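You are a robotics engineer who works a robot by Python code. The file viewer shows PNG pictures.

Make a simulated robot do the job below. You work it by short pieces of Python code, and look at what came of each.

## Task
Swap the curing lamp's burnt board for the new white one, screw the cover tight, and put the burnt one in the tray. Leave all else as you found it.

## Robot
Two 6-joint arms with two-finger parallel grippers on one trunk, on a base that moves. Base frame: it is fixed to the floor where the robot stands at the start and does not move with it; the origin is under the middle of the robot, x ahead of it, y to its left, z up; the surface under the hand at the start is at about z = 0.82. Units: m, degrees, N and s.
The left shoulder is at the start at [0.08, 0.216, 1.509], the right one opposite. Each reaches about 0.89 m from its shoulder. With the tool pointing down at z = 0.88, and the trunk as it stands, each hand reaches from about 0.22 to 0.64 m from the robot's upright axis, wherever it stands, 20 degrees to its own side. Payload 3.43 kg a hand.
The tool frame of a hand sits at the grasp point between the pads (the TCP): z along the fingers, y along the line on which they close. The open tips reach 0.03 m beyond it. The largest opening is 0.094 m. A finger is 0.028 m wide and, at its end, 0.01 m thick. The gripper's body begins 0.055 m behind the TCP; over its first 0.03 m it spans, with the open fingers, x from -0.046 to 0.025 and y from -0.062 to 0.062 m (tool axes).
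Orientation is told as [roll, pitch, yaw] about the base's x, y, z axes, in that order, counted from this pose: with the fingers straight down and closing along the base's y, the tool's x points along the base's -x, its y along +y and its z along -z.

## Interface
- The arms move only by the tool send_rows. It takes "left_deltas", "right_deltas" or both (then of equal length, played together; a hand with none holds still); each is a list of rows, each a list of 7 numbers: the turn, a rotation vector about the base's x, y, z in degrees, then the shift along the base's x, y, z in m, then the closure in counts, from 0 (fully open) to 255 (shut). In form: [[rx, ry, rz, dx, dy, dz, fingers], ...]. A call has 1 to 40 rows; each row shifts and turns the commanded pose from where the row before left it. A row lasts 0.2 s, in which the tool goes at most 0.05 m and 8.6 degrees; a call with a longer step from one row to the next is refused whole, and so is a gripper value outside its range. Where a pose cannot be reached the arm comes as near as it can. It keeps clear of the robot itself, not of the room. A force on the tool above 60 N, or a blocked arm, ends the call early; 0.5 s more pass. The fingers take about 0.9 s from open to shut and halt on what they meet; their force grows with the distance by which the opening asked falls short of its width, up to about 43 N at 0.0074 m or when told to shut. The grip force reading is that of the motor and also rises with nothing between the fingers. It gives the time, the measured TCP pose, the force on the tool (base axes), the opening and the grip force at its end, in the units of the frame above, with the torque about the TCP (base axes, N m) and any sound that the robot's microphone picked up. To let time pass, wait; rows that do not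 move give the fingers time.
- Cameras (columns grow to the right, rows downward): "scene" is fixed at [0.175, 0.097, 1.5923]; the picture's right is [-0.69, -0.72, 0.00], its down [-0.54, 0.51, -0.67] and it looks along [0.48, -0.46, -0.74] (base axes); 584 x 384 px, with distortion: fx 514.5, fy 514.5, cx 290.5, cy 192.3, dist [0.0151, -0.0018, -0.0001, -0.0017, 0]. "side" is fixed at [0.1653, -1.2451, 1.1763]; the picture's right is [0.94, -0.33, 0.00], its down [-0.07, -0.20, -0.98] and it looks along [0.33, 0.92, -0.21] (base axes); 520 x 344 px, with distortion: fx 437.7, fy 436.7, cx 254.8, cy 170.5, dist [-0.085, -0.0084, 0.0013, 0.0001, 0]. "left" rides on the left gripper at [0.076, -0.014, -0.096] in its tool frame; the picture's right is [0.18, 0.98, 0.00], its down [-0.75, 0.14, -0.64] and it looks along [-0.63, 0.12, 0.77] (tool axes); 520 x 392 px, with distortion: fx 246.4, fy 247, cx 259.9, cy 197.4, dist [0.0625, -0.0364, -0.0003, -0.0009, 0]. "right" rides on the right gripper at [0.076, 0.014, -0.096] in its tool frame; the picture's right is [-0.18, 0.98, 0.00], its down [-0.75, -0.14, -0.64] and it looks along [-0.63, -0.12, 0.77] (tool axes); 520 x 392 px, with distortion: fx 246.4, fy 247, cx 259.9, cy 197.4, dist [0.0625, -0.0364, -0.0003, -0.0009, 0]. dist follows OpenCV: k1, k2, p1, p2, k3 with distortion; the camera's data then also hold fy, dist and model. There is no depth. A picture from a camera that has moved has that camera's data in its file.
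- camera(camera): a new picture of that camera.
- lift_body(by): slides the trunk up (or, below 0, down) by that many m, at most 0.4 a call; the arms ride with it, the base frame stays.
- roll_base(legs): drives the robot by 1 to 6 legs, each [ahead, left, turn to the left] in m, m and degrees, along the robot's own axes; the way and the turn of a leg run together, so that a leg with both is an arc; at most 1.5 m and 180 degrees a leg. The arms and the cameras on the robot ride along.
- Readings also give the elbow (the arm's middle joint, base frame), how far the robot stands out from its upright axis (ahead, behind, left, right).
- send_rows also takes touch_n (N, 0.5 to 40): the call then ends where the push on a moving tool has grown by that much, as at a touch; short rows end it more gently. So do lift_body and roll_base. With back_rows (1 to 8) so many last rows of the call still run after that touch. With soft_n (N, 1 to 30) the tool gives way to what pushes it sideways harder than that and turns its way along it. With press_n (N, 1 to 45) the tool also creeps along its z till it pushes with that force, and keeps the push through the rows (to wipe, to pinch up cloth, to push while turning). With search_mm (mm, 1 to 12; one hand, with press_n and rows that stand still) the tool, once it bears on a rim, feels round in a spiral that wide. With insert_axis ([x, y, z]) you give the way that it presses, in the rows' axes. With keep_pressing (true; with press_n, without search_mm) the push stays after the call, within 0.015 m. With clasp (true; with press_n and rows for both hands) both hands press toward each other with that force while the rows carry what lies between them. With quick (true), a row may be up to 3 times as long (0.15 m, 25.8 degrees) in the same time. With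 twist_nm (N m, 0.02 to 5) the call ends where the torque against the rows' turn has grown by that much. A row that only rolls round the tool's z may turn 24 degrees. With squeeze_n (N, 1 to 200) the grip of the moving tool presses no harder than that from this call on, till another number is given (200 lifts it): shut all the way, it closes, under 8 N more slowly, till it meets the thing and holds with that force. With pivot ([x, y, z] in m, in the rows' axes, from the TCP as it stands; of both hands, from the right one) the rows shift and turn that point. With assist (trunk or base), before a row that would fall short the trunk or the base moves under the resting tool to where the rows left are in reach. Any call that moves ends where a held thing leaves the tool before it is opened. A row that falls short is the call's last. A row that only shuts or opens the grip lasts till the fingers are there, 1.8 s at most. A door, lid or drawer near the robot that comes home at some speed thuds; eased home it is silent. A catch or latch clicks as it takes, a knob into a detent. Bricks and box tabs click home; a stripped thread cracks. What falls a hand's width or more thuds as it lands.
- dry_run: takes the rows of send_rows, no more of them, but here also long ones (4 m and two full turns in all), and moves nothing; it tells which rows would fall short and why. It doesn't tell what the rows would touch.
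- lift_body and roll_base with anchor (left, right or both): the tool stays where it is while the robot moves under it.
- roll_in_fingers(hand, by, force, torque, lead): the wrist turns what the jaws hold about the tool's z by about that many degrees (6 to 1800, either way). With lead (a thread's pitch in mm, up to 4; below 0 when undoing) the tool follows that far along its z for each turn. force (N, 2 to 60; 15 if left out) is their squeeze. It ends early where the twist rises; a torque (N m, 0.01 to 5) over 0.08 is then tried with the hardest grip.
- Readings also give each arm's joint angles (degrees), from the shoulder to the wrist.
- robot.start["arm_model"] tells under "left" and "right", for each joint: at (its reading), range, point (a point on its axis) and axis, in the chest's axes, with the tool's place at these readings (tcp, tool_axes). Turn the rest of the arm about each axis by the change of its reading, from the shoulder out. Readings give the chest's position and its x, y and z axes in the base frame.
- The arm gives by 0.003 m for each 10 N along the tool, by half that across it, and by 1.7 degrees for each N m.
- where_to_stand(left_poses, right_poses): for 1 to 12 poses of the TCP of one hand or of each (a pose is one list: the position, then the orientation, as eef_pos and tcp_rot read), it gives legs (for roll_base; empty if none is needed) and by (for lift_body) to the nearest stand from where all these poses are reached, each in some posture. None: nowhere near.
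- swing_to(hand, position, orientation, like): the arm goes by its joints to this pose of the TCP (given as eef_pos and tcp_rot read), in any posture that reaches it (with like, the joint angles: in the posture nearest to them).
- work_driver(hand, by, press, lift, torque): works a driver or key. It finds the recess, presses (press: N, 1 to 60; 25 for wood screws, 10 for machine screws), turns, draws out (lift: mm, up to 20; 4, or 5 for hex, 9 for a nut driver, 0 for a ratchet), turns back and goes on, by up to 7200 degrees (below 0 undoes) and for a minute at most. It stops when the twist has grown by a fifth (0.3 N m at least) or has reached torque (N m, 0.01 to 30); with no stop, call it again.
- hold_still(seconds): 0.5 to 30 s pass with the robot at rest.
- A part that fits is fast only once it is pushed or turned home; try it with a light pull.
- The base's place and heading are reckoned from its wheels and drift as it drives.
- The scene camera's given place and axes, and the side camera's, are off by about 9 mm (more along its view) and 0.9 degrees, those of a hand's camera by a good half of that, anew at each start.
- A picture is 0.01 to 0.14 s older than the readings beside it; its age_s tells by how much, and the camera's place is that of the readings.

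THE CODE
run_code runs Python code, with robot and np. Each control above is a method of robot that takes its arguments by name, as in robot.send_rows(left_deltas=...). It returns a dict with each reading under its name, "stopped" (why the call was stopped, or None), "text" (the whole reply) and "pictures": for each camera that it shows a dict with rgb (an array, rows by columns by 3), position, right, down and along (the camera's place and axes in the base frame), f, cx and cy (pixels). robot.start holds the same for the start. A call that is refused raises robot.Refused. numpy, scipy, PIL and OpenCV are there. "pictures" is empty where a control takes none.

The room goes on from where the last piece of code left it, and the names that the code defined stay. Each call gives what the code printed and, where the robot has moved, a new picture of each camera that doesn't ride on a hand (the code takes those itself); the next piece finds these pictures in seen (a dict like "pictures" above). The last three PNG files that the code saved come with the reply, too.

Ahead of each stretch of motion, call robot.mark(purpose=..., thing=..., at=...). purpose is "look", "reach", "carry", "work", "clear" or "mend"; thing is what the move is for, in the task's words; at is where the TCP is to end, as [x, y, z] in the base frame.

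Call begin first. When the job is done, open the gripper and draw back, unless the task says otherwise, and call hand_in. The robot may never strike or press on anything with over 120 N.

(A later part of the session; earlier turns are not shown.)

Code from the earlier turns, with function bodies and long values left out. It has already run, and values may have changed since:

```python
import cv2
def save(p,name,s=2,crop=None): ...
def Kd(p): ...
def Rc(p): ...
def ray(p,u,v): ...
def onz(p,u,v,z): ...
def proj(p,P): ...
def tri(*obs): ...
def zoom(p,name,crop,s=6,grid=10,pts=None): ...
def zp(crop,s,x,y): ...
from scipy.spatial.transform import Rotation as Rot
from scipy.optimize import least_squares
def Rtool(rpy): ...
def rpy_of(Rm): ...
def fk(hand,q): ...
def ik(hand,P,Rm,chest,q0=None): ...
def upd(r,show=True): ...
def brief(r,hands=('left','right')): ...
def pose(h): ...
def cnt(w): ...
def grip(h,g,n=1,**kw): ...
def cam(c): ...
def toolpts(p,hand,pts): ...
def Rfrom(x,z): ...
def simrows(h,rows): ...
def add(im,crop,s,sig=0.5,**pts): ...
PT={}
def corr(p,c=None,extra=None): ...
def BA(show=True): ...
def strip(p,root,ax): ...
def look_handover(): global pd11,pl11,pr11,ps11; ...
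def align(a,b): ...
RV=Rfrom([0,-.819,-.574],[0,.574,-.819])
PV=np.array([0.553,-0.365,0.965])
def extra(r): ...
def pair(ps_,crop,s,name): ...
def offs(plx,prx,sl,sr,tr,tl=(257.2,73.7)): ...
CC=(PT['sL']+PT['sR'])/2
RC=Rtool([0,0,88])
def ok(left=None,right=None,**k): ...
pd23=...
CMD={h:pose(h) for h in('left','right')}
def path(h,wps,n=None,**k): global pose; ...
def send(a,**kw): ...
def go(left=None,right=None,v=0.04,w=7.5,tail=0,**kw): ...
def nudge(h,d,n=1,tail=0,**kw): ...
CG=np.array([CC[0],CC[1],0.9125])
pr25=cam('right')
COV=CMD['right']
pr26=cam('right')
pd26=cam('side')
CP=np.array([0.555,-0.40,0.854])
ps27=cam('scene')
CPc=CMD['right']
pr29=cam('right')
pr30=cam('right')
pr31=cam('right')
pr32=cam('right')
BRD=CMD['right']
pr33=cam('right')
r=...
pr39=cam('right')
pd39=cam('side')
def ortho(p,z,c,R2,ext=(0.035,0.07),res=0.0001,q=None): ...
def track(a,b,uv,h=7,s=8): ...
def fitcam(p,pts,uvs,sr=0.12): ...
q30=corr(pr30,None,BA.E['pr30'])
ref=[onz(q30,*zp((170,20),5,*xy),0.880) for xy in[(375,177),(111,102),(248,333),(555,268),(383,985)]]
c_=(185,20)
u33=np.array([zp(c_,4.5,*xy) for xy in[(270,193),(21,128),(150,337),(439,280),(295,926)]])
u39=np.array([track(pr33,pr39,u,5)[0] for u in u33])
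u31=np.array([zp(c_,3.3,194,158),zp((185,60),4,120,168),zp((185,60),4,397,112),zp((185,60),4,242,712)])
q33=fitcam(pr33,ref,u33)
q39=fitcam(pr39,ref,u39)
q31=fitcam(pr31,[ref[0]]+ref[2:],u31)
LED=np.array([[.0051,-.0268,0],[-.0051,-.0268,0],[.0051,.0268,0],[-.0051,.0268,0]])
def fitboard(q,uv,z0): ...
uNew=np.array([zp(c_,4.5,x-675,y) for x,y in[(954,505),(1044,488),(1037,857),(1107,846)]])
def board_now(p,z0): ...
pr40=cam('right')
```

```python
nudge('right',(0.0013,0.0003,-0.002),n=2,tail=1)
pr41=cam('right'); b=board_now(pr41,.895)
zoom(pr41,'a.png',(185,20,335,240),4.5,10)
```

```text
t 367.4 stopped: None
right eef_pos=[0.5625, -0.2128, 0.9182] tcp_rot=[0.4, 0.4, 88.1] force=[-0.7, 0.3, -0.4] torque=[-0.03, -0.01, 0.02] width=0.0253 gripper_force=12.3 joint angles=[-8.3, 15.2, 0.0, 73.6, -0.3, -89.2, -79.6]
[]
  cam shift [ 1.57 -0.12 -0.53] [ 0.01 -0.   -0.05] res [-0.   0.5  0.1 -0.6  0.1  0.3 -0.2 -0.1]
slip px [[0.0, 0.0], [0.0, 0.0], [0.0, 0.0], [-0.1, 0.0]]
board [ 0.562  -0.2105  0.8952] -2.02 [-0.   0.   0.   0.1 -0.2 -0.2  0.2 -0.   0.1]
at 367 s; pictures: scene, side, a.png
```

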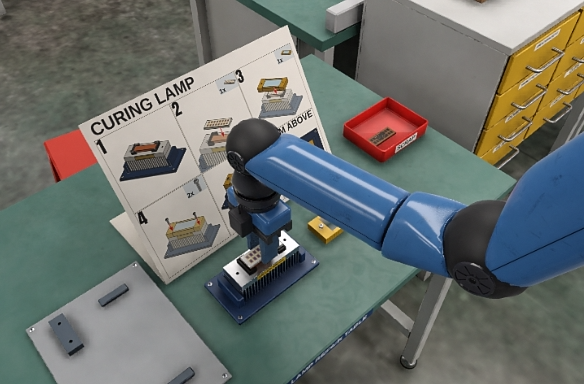

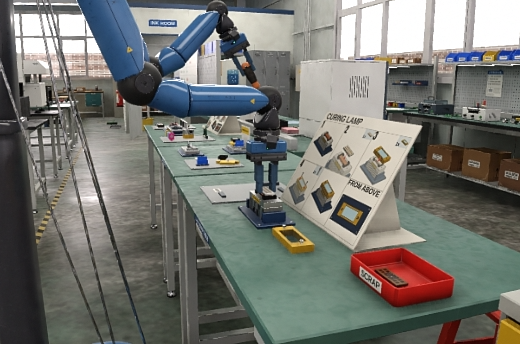

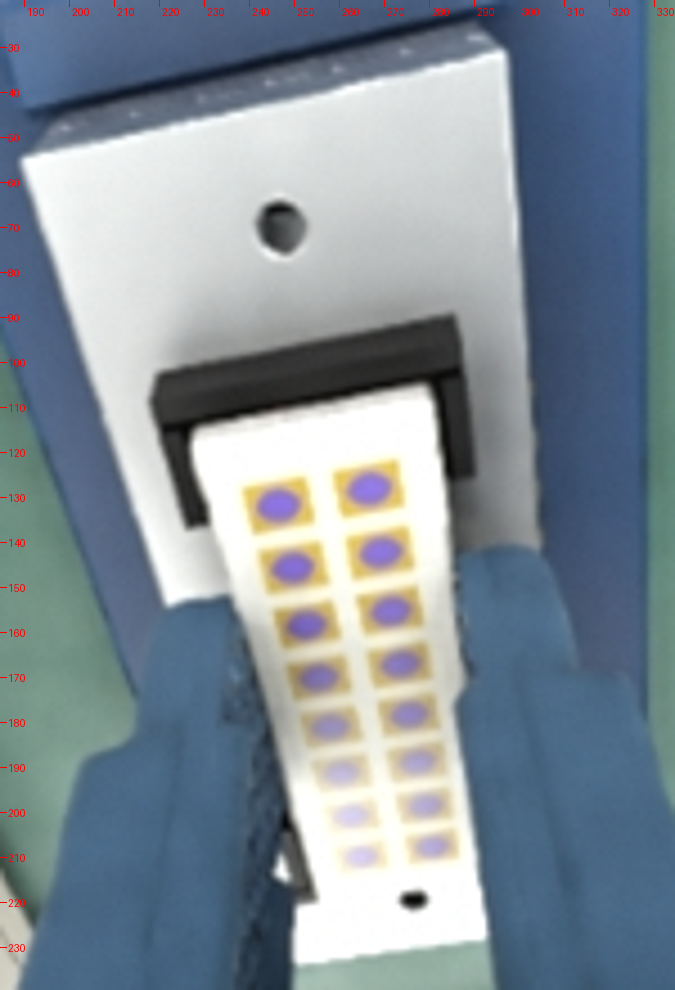

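```python
rows=[[0,0,0,0,0.0003,-.001,255]]*2+[[0,0,0,0,0,-.001,255]]*5+[[0,0,0,0,0,0,255]]*2
r=send({'right_deltas':rows},touch_n=5)
pr42=cam('right'); b=board_now(pr42,.891); pd42=cam('side')
pair([pr32,pr42],(185,20,335,240),4.5,'a.png'); zoom(pd42,'b.png',(235,160,305,215),14,10)
```

```text
t 369.4 stopped: stopped in row 8 (right hand): the force on the tool changed by as much as was asked; the commanded pose now lies on the row's line, as far along as the tool got
right eef_pos=[0.5624, -0.2103, 0.9136] tcp_rot=[0.5, 0.3, 88.0] force=[0.0, 0.1, 0.8] torque=[0.02, 0.0, 0.0] width=0.0253 gripper_force=12.8 joint angles=[-8.4, 15.3, 0.0, 72.6, -0.3, -88.3, -79.5]
["stopped in row 8 (right hand): the force on the tool changed by as much as was asked; the commanded pose now lies on the row's line, as far along as the tool got"]
  cam shift [ 0.17 -0.35  1.7 ] [ 0.02 -0.   -0.06] res [ 0.1  0.2  0.5 -0.8 -0.3  0.9 -0.3 -0.2]
slip px [[0.0, -0.1], [0.0, -0.1], [-0.1, 0.1], [-0.5, 0.1]]
board [ 0.5621 -0.2095  0.8915] -2.31 [-0.1  0.   0.1  0.2 -0.3 -0.3  0.3 -0.1  0.3]
at 369 s; pictures: scene, side, a.png, b.png
```

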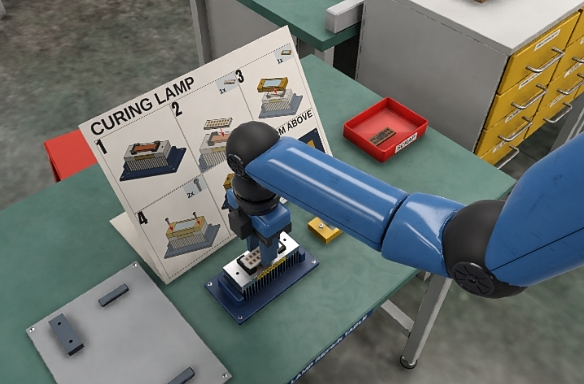

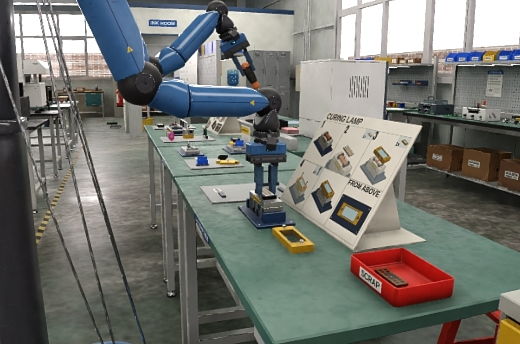

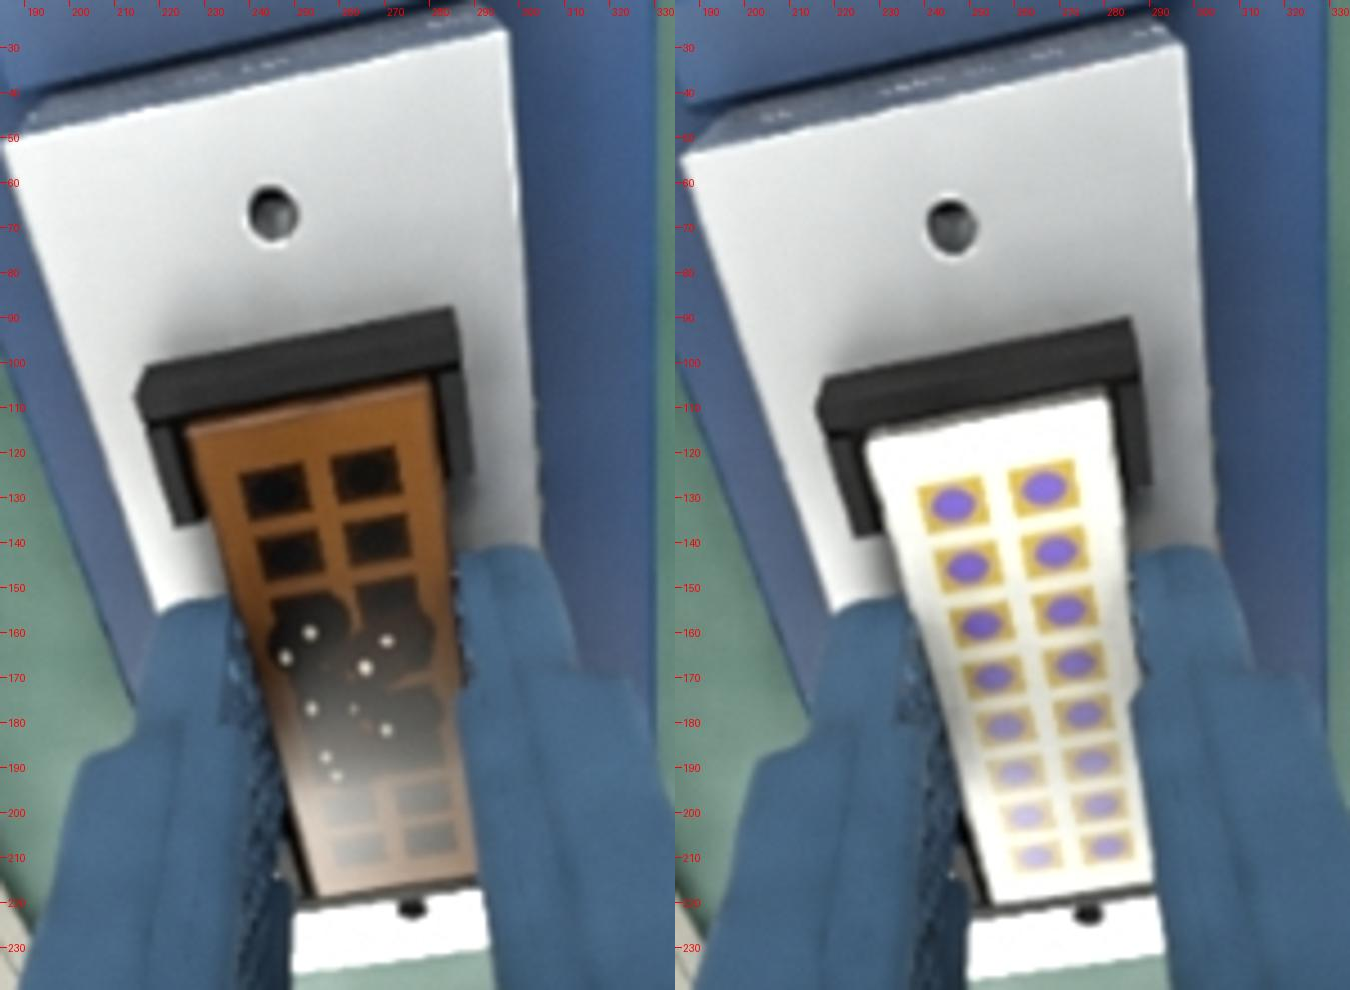

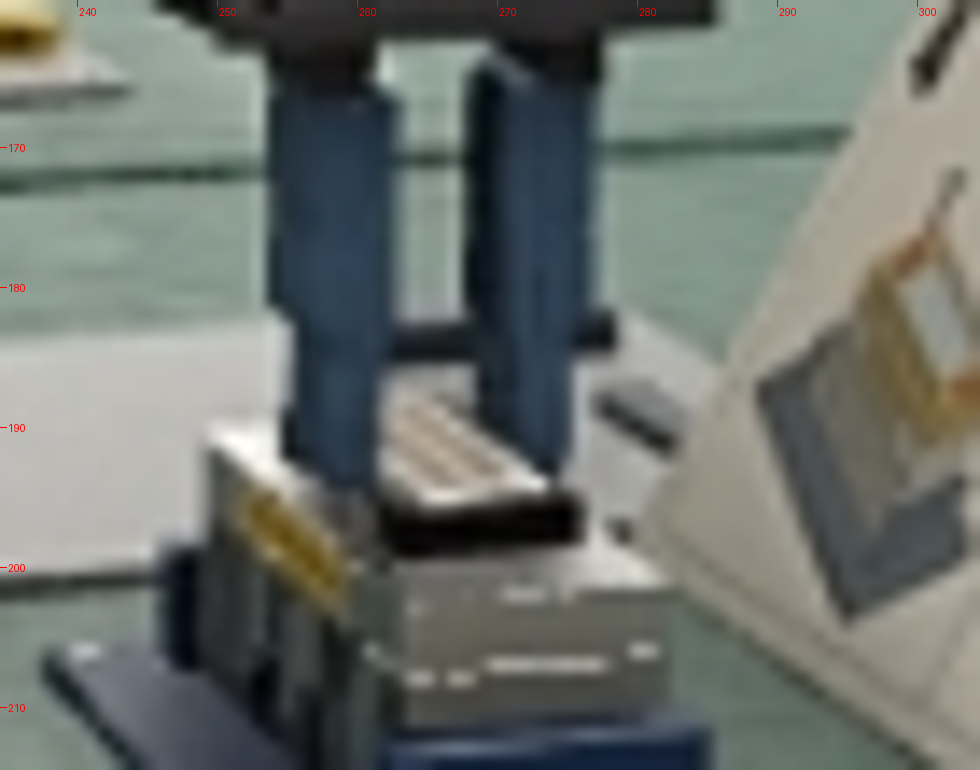

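```python
P_=CMD['right'][0]
robot.mark(purpose='clear',thing='new white board',at=(P_+[0,0,.03]).round(4).tolist())
grip('right',cnt(0.04))
pr43=cam('right')
robot.mark(purpose='reach',thing='cover',at=CPc[0].round(4).tolist())
go(right=[(P_+[0,0,0.03],None,None),((0.556,-0.37,0.935),RC,cnt(0.068)),(CPc[0]+[0,0,0.03],RC,None)],v=0.025)
pr44=cam('right'); pd44=cam('side'); ps44=cam('scene')
pair([pr31,pr43],(185,20,335,240),4.5,'a.png'); pair([pr29,pr44],(160,0,350,280),3,'b.png'); pair([ps27,ps44],(215,220,305,295),8,'c.png')
```

```text
t 370.2 stopped: None
left eef_pos=[0.6605, 0.2603, 1.2241] tcp_rot=[-28.6, -8.6, 75.3] force=[-0.7, -0.7, -1.7] torque=[0.01, 0.04, 0.01] width=0.0308 gripper_force=42.9 joint angles=[13.2, 27.4, 0.0, 107.9, 6.6, -106.1, 63.3]
right eef_pos=[0.5627, -0.2102, 0.9131] tcp_rot=[0.5, 0.3, 88.0] force=[-0.4, -0.1, -0.6] torque=[-0.03, 0.0, 0.0] width=0.0404 gripper_force=0.0 joint angles=[-8.4, 15.4, 0.0, 72.4, -0.3, -88.2, -79.5]
t 373.1 stopped: None
right eef_pos=[0.554, -0.401, 0.8841] tcp_rot=[-0.2, 0.2, 87.9] force=[0.0, 0.7, -0.6] torque=[0.01, 0.05, 0.01] width=0.0683 gripper_force=0.0 joint angles=[16.1, 17.1, 0.0, 64.5, -0.1, -81.3, -104.0]
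[]
at 373 s; pictures: scene, side, a.png, b.png, c.png
```

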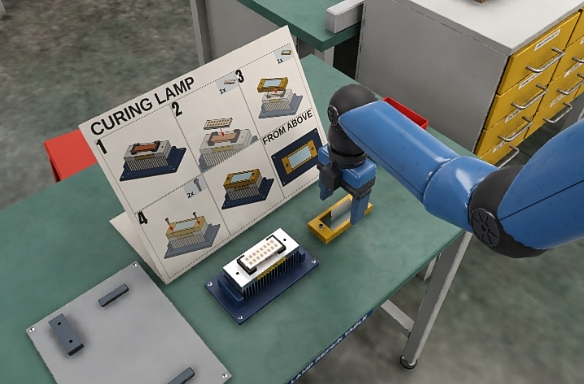

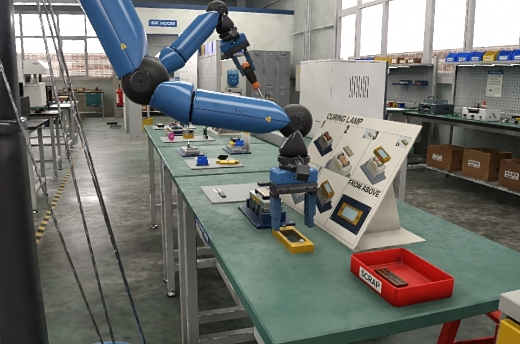

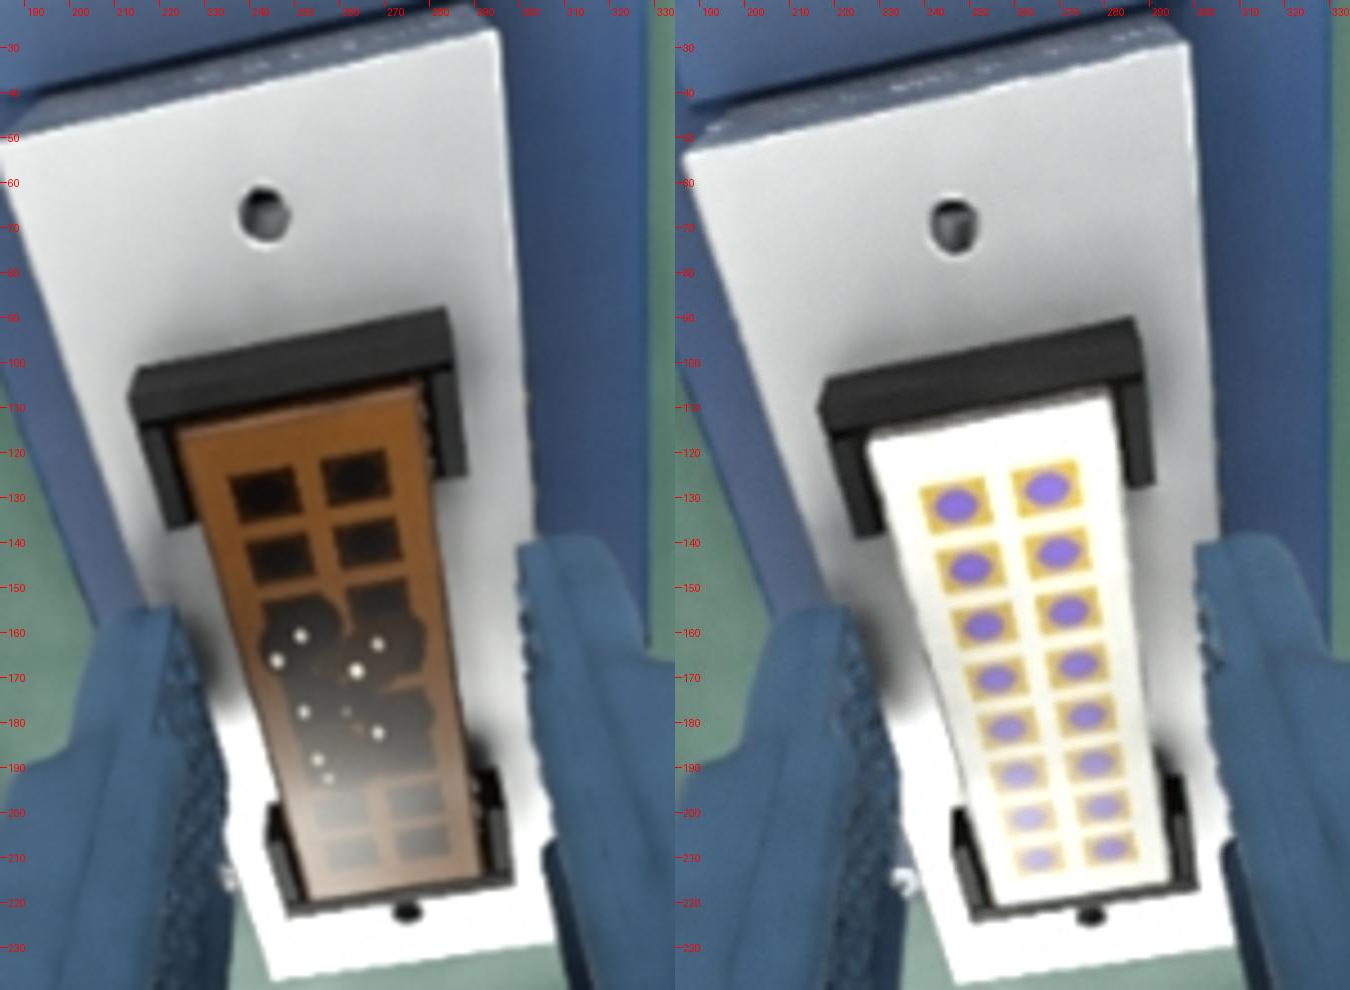

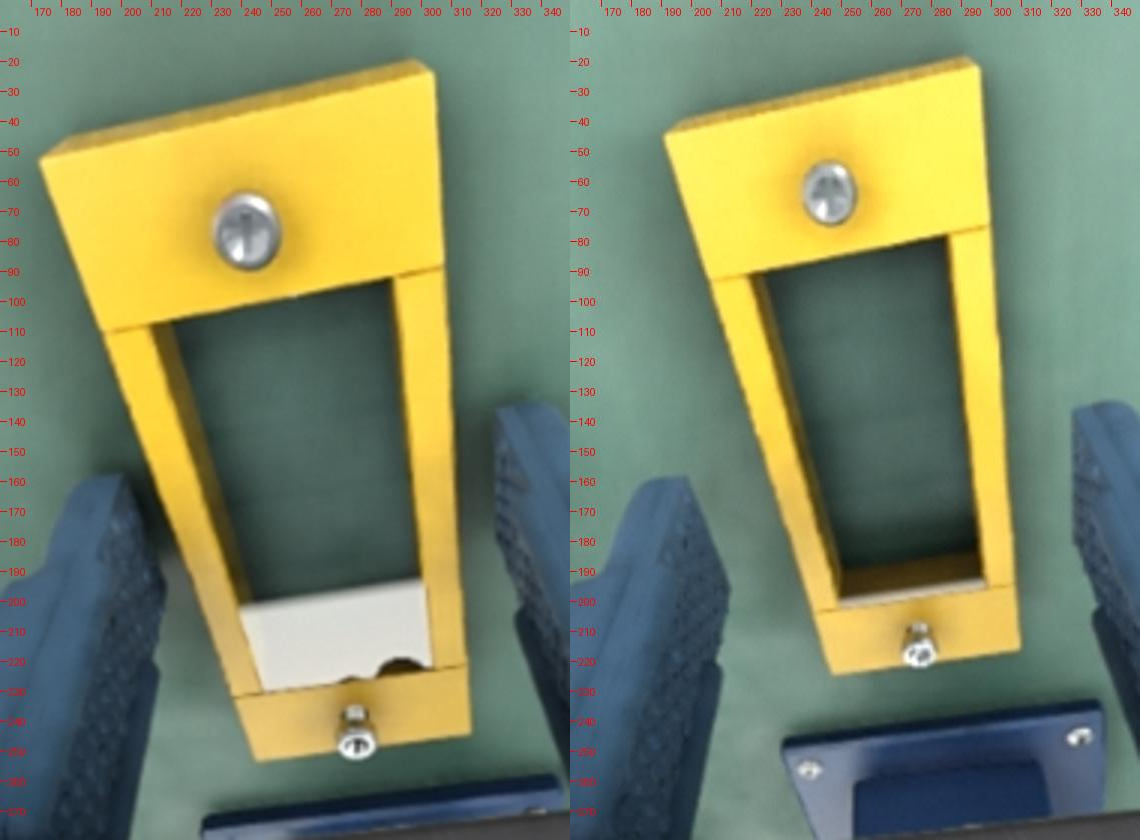

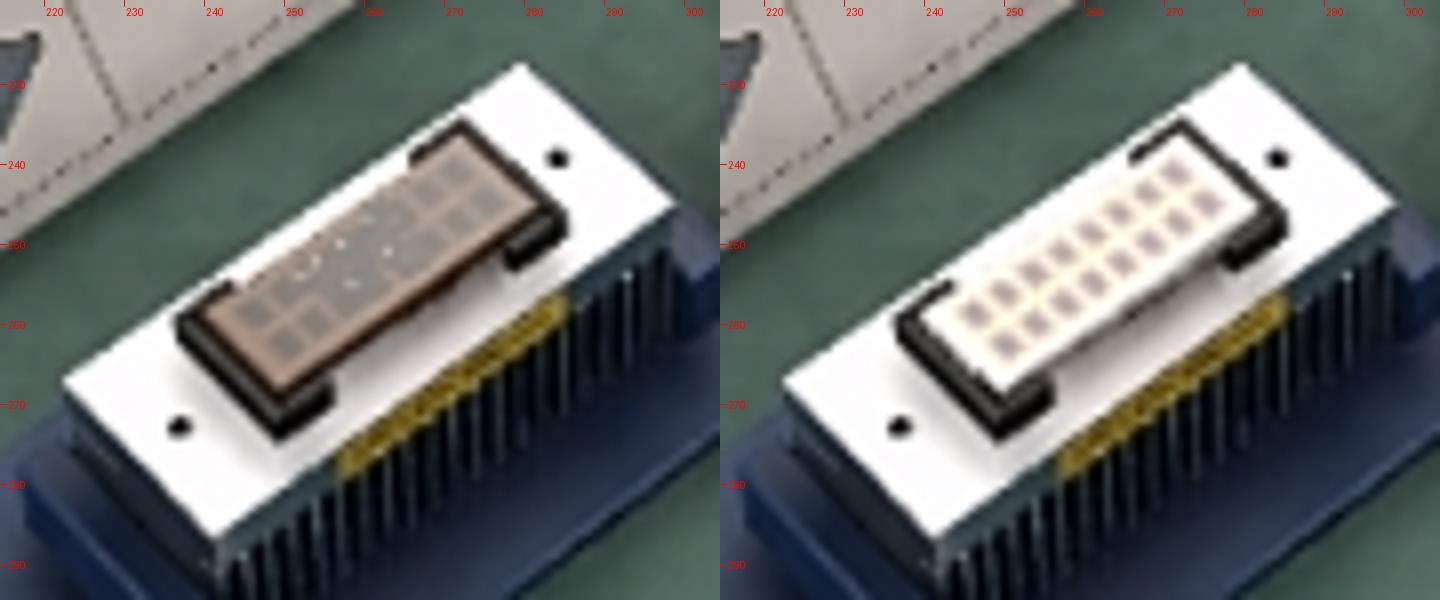

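```python
go(right=[(CPc[0]+[0,0.001,0.0005],RC,None)],v=0.015)
r=grip('right',255,squeeze_n=20)
pr45=cam('right')
if 0.048<r['right_width']<0.051:
    robot.mark(purpose='carry',thing='cover',at=COV[0].round(4).tolist())
    go(right=[((CP[0],CP[1]+0.012,0.948),None,None),(CG+[0,-0.004,0.04],None,None),(CG+[0,0,0.0145],None,None)],v=0.022,tail=1)
pr46=cam('right'); pd46=cam('side')
pair([pr26,pr46],(150,0,340,270),3.6,'a.png'); pair([pd26,pd46],(235,165,300,225),10,'b.png')
```

```text
t 374.2 stopped: None
right eef_pos=[0.5553, -0.4001, 0.8528] tcp_rot=[-0.2, 0.2, 88.0] force=[0.1, 0.2, 0.7] torque=[0.01, 0.01, 0.06] width=0.0683 gripper_force=0.0 joint angles=[16.0, 19.2, 0.0, 55.6, -0.1, -74.5, -103.8]
[]
t 375.7 stopped: None
left eef_pos=[0.6601, 0.2602, 1.2242] tcp_rot=[-28.6, -8.6, 75.3] force=[0.0, -0.5, -1.0] torque=[0.01, 0.0, 0.03] width=0.0308 gripper_force=43.2 joint angles=[13.2, 27.4, 0.0, 107.9, 6.6, -106.1, 63.3]
right eef_pos=[0.5555, -0.4004, 0.8545] tcp_rot=[-0.2, 0.2, 88.0] force=[-0.3, -1.1, 1.1] torque=[0.06, -0.06, 0.03] width=0.0499 gripper_force=16.4 joint angles=[15.9, 19.2, 0.0, 55.7, -0.2, -74.7, -103.8]
t 379.3 stopped: None
right eef_pos=[0.5606, -0.2131, 0.928] tcp_rot=[-0.1, 0.2, 88.0] force=[0.1, -0.5, -1.2] torque=[0.02, 0.0, 0.02] width=0.0496 gripper_force=16.9 joint angles=[-8.2, 14.5, 0.0, 76.1, -0.2, -90.5, -79.7]
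[]
at 379 s; pictures: scene, side, a.png, b.png
```

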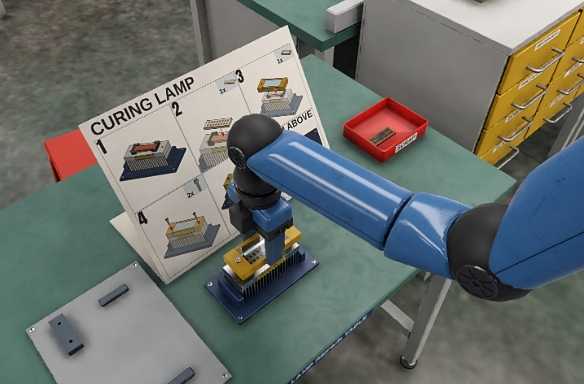

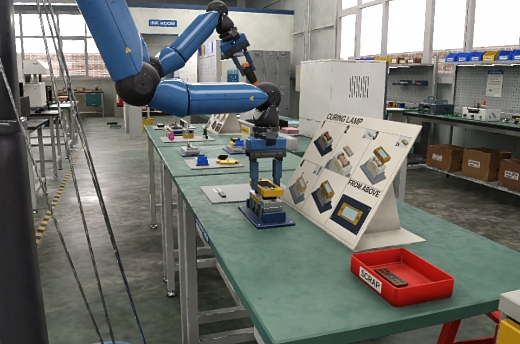

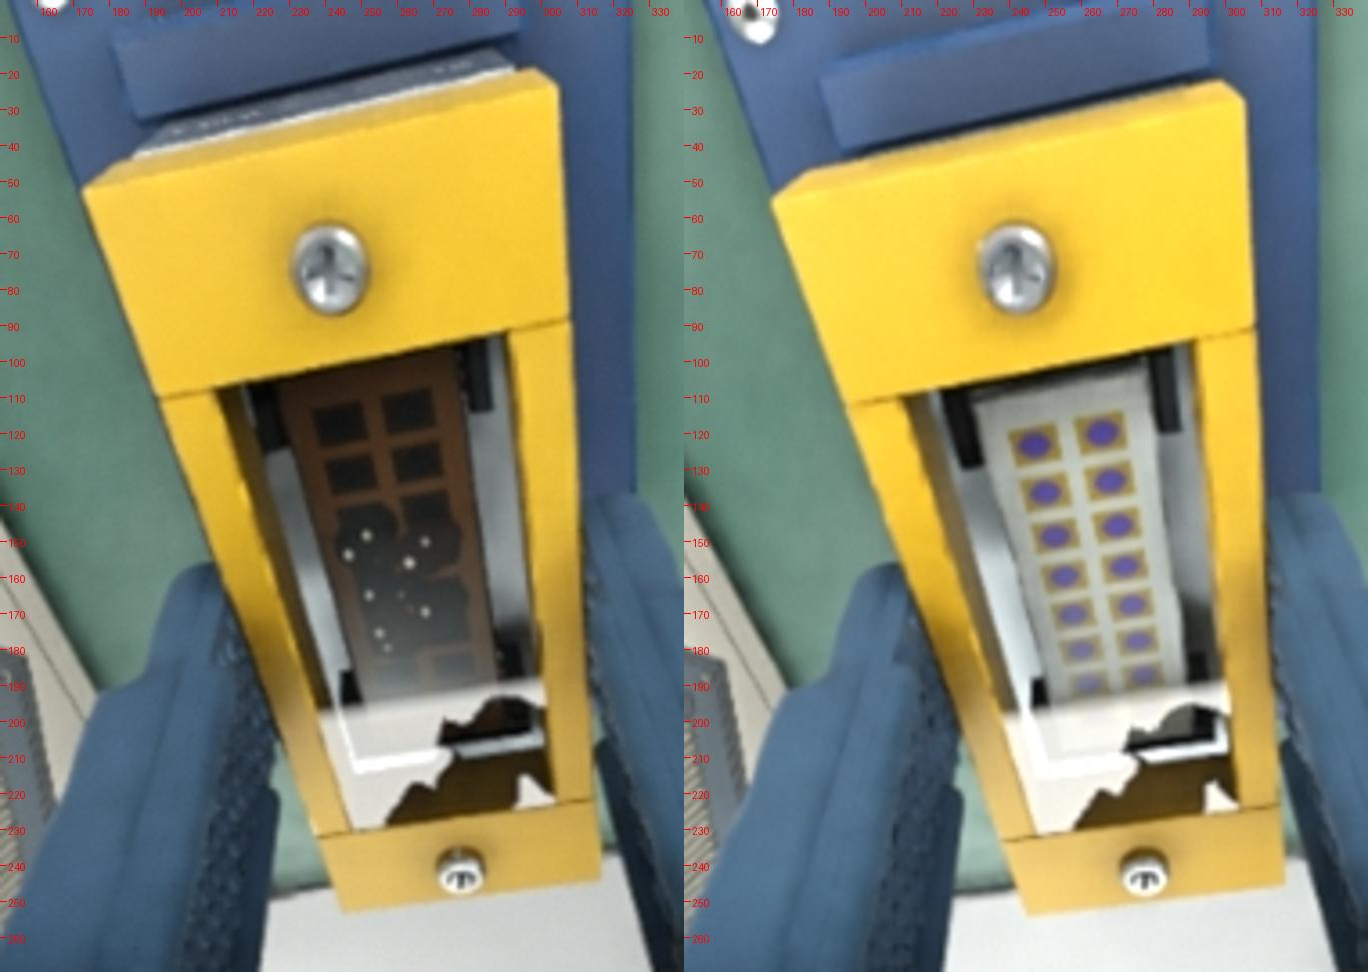

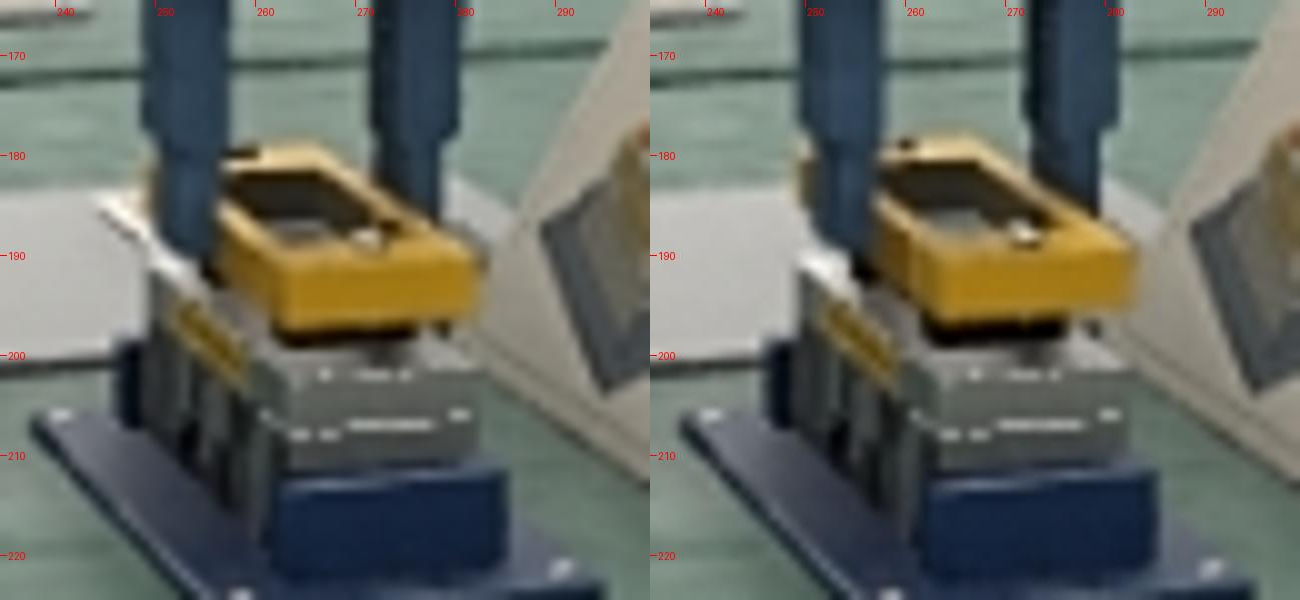

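```python
def blob(p,uv,r=4):
    im=np.asarray(p['rgb']).astype(float); s=np.clip(im[...,2]-im[...,1]-5,0,None); u,v=uv
    for _ in range(4):
        U,V=np.meshgrid(np.arange(int(u)-7,int(u)+9),np.arange(int(v)-7,int(v)+9)); m=s[V,U]*(((U-u)/1.4)**2+(V-v)**2<r*r)
        if m.sum()<1: return np.array([np.nan,np.nan])
        u,v=(m*U).sum()/m.sum(),(m*V).sum()/m.sum()
    return np.array([u,v])
q43=fitcam(pr43,ref[:4]+[onz(q30,*zp((170,20),5,520,911),.88)],np.array([track(pr39,pr43,x,5,10)[0] for x in u39[:4]]+[zp(c_,4.5,1091-675,915)]))
L16=np.array([[a,-.0268+i*.0536/7,0] for i in range(8) for a in(.0051,-.0051)])
W=np.array([.5621,-.2096,.891])+Rot.from_euler('z',-2.1,degrees=True).apply(L16)
LW=np.array([onz(q43,*blob(pr43,u),.891) for u in proj(q43,W)]); print(LW.mean(0),np.abs(LW-W).max())
CV=np.array([[.025,-.0619,0],[-.025,-.0619,0],[.025,.0619,0],[-.025,.0619,0]])
c_2=(150,0)
uC=np.array([zp(c_2,3.6,x-684,y) for x,y in[(771,200),(1245,97),(1027,915),(1286,884)]])
def cover_now(p,z0,uC=uC):
    u0=proj(corr(p),LW[:12]); d=blob(p,u0[0],6)-u0[0]
    u=np.array([blob(p,x+d*.8) for x in u0]); m=~np.isnan(u[:,0]); q=fitcam(p,LW[:12][m],u[m])
    def f(x): return np.r_[((proj(q,x[:3]+Rot.from_euler('z',x[3]).apply(CV))-uC)/.4).ravel(),(x[2]-z0)/.002]
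    s=least_squares(f,np.r_[CC[:2],z0,0],x_scale=1e-3); print('cover',s.x[:3].round(4),np.degrees(s.x[3]).round(2),(s.fun*.4).round(1)); return s.x
c46=cover_now(pr46,.91)
print('target',(PT['hL']+PT['hR'])/2,np.degrees(np.arctan2(*(PT['hL']-PT['hR'])[:2])))
```

```text
cam shift [-0.01 -0.13  0.96] [ 0.    0.   -0.01] res [-0.1  0.8  0.  -0.5  0.1  0.1 -0.1 -0.3  0.1 -0. ]
[ 0.56195748 -0.20935903  0.891     ] 0.00037813426614197176
  cam shift [ 0.17 -0.95  0.11] [-0.    0.   -0.02] res [ 0.1 -0.   0.  -0.   0.  -0.   0.1 -0.   0.  -0.  -0.1  0.1 -0.1 -0.
  0.  -0.  -0.1 -0.1 -0.1  0.1  0.  -0.1 -0.   0.2]
cover [ 0.5611 -0.2138  0.9115] -2.13 [ 0.1 -0.  -0.1 -0.   0.1 -0.1 -0.   0.1  0.3]
target [ 0.56214219 -0.20997837  0.88004915] 2.0567460820082015
at 379 s; pictures: none, as the robot has not moved
```

```python
nudge('right',(0.0007,0.0036,-0.004),n=2,tail=1)
pr47=cam('right'); c47=cover_now(pr47,.9075)
pair([pr26,pr47],(150,0,340,270),3.6,'a.png')
```

```text
t 380.2 stopped: None
right eef_pos=[0.5631, -0.2078, 0.9239] tcp_rot=[-0.1, 0.2, 88.0] force=[0.0, -0.7, -1.7] torque=[-0.02, 0.0, 0.01] width=0.0496 gripper_force=16.8 joint angles=[-8.8, 14.8, 0.0, 75.0, -0.2, -89.7, -79.1]
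[]
  cam shift [0.13 1.33 1.1 ] [ 0.01  0.   -0.03] res [ 0.  -0.   0.1 -0.   0.1 -0.   0.1  0.  -0.1 -0.  -0.   0.1  0.  -0.
  0.  -0.  -0.2 -0.1 -0.1  0.1 -0.  -0.  -0.   0. ]
cover [ 0.5619 -0.2086  0.9077] -2.13 [ 0.1 -0.1 -0.1 -0.   0.1  0.  -0.   0.1  0. ]
at 380 s; pictures: scene, side, a.png
```

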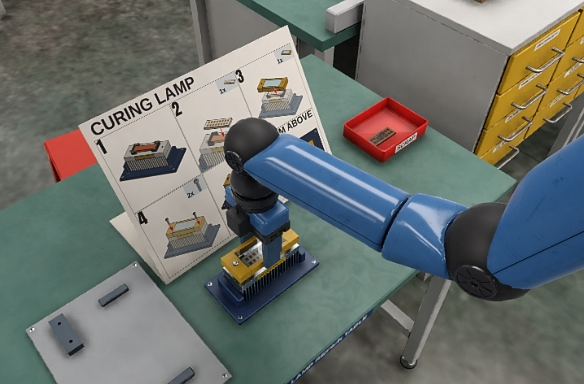

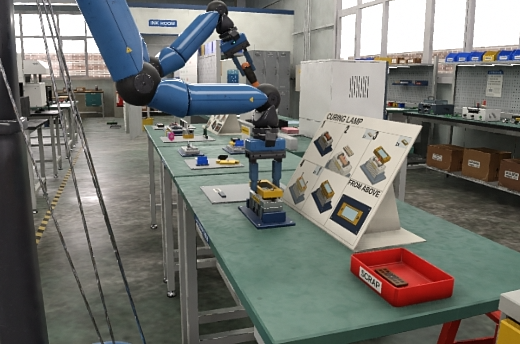

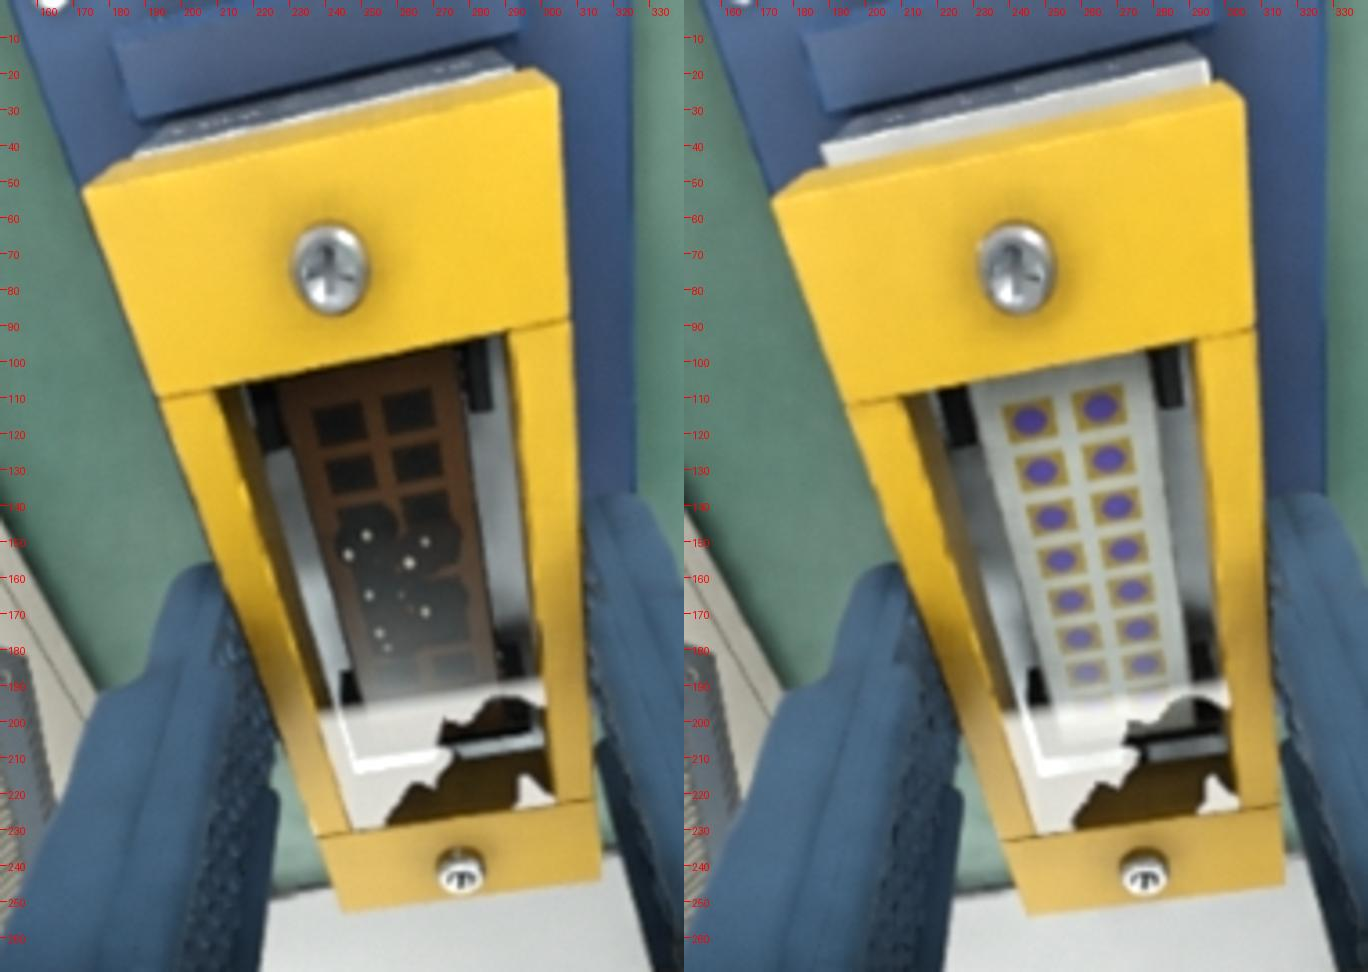

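```python
rows=[[0,0,0,0,-0.0011,-.001,255],[0,0,0,0,0,-.001,255]]+[[0,0,0,0,0,-.0015,255]]*8+[[0,0,0,0,0,0,255]]*2
r=send({'right_deltas':rows},touch_n=5)
pr48=cam('right'); pd48=cam('side'); c48=cover_now(pr48,r['right_eef_pos'][2]-.0165,np.array([track(pr47,pr48,u,4,3)[0] for u in uC]))
pair([pr25,pr48],(150,0,340,270),3.6,'a.png'); pair([pd23,pd48],(235,165,300,225),10,'b.png')
```

```text
t 382.9 stopped: stopped in row 11 (right hand): the force on the tool changed by as much as was asked; the commanded pose now lies on the row's line, as far along as the tool got
right eef_pos=[0.5623, -0.2068, 0.9109] tcp_rot=[-0.1, 0.2, 88.0] force=[0.0, -0.5, -1.7] torque=[-0.01, 0.0, -0.03] width=0.0496 gripper_force=16.2 joint angles=[-8.7, 15.1, 0.0, 72.6, -0.2, -87.6, -79.2]
["stopped in row 11 (right hand): the force on the tool changed by as much as was asked; the commanded pose now lies on the row's line, as far along as the tool got"]
  cam shift [ 0.46 -0.86  1.54] [ 0.    0.   -0.04] res [ 0.1 -0.1  0.1 -0.1  0.   0.   0.1  0.  -0.1 -0.1  0.   0.  -0.   0.1
 -0.   0.  -0.1 -0.1 -0.1  0.1 -0.  -0.1 -0.1  0.1]
cover [ 0.5621 -0.2099  0.898 ] -2.21 [-1.1  0.4  1.  -0.1  2.8 -1.2 -2.6  0.8  0.7]
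at 383 s; pictures: scene, side, a.png, b.png
```

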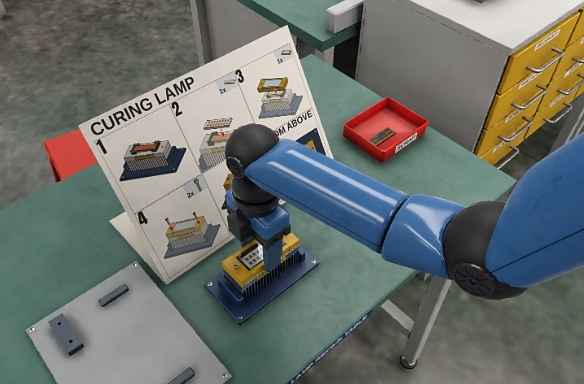

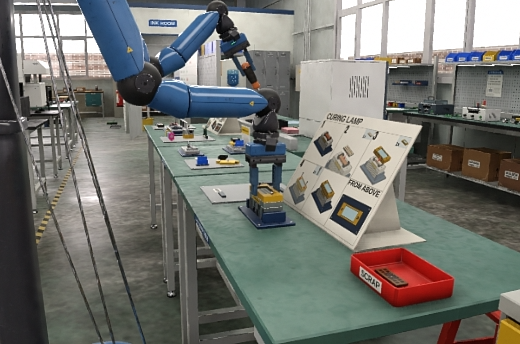

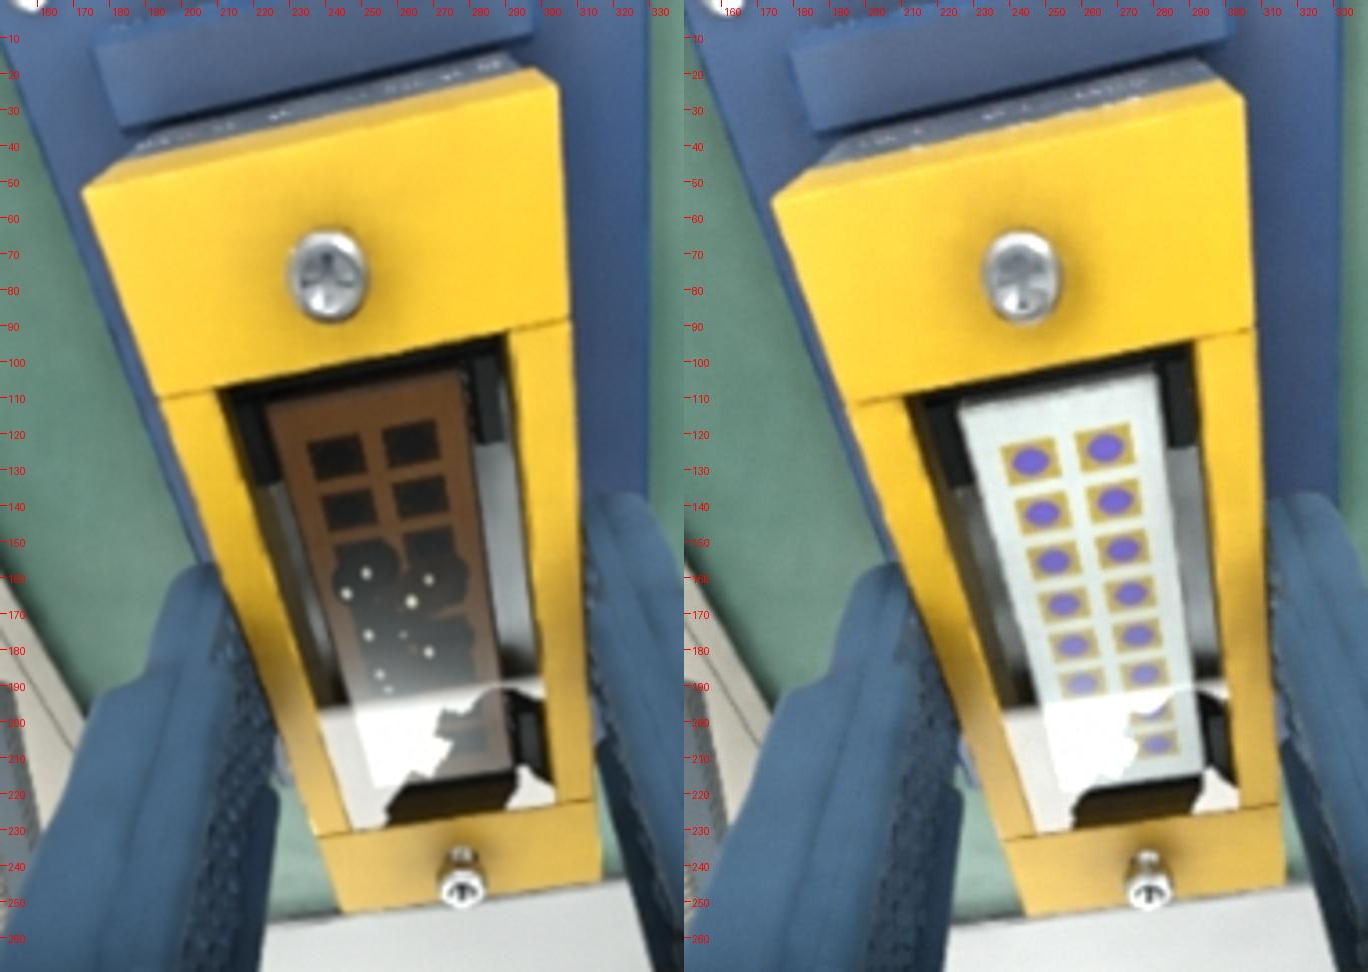

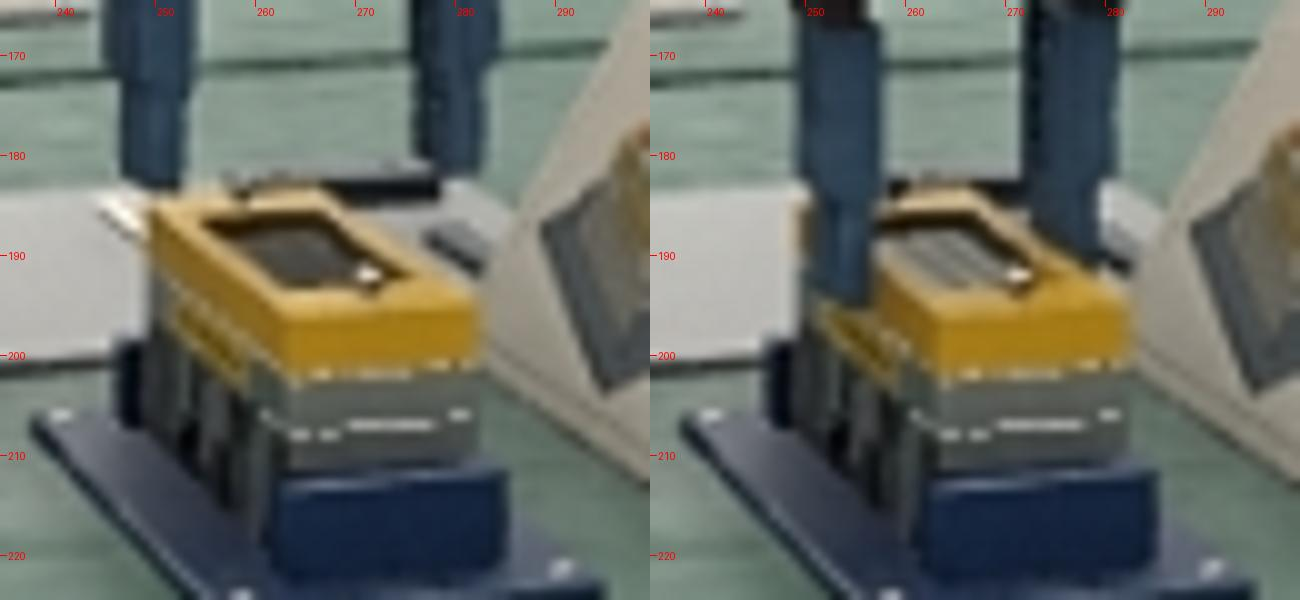

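```python
c48=cover_now(pr48,.8958)
P_=CMD['right'][0]
robot.mark(purpose='clear',thing='cover',at=PV.tolist())
grip('right',cnt(0.068))
pr49=cam('right')
RL2=Rtool([0,0,75])
SLtop=np.array([.5640,-.1590,.9025]); SRtop=np.array([.5602,-.2608,.9025])
TIP=np.array([0.0002,-0.001,0.1950])
tgt=SLtop+[0,0,0.010]-RL2@TIP
wl=[((0.60,-0.03,1.14),Rot.from_euler('y',-11,degrees=True).as_matrix()@RL2,None),(tgt+[0.002,0,0.011],RL2,None),(tgt,RL2,None)]
wr=[(P_+[0,0,0.035],None,None),(PV,RV,None)]
if ok(left=wl,right=wr,v=0.035):
    robot.mark(purpose='reach',thing='cover screw',at=(tgt-[0,0,.005]).round(4).tolist())
    go(left=wl,right=wr,v=0.035,tail=1)
    pl50=cam('left');pr50=cam('right');pd50=cam('side')
    zoom(pl50,'a.png',(205,10,315,120),9,10)
    zoom(pr50,'b.png',(225,125,315,215),11,10)
```

```text
cam shift [ 0.46 -0.86  1.54] [ 0.    0.   -0.04] res [ 0.1 -0.1  0.1 -0.1  0.   0.   0.1  0.  -0.1 -0.1  0.   0.  -0.   0.1
 -0.   0.  -0.1 -0.1 -0.1  0.1 -0.  -0.1 -0.1  0.1]
cover [ 0.5621 -0.2097  0.8962] -2.14 [ 0.1 -0.  -0.1 -0.   0.1 -0.  -0.   0.1  0.1]
t 383.6 stopped: None
left eef_pos=[0.6604, 0.2602, 1.2241] tcp_rot=[-28.7, -8.5, 75.3] force=[-0.3, 0.4, -1.6] torque=[0.0, 0.01, 0.0] width=0.0308 gripper_force=42.5 joint angles=[13.2, 27.4, 0.0, 107.9, 6.6, -106.1, 63.3]
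right eef_pos=[0.5625, -0.2066, 0.9106] tcp_rot=[-0.1, 0.2, 88.0] force=[-0.6, 0.5, -0.2] torque=[-0.03, 0.04, -0.04] width=0.0677 gripper_force=0.0 joint angles=[-8.7, 15.2, 0.0, 72.4, -0.2, -87.5, -79.2]
every row is in reach
t 387.3 stopped: None
left eef_pos=[0.5635, -0.1567, 1.1083] tcp_rot=[-0.2, 0.2, 75.0] force=[-0.1, -0.4, -0.9] torque=[-0.02, 0.05, 0.0] width=0.0308 gripper_force=43.2 joint angles=[-35.1, 33.8, 0.0, 78.3, 0.3, -111.9, 110.1]
right eef_pos=[0.554, -0.3677, 0.9656] tcp_rot=[0.0, -34.9, 89.8] force=[-0.4, 0.8, -0.3] torque=[0.03, 0.02, 0.05] width=0.0677 gripper_force=0.1 joint angles=[25.8, 20.9, 0.0, 67.1, 32.0, -102.6, -112.6]
[]
at 387 s; pictures: scene, side, a.png, b.png
```

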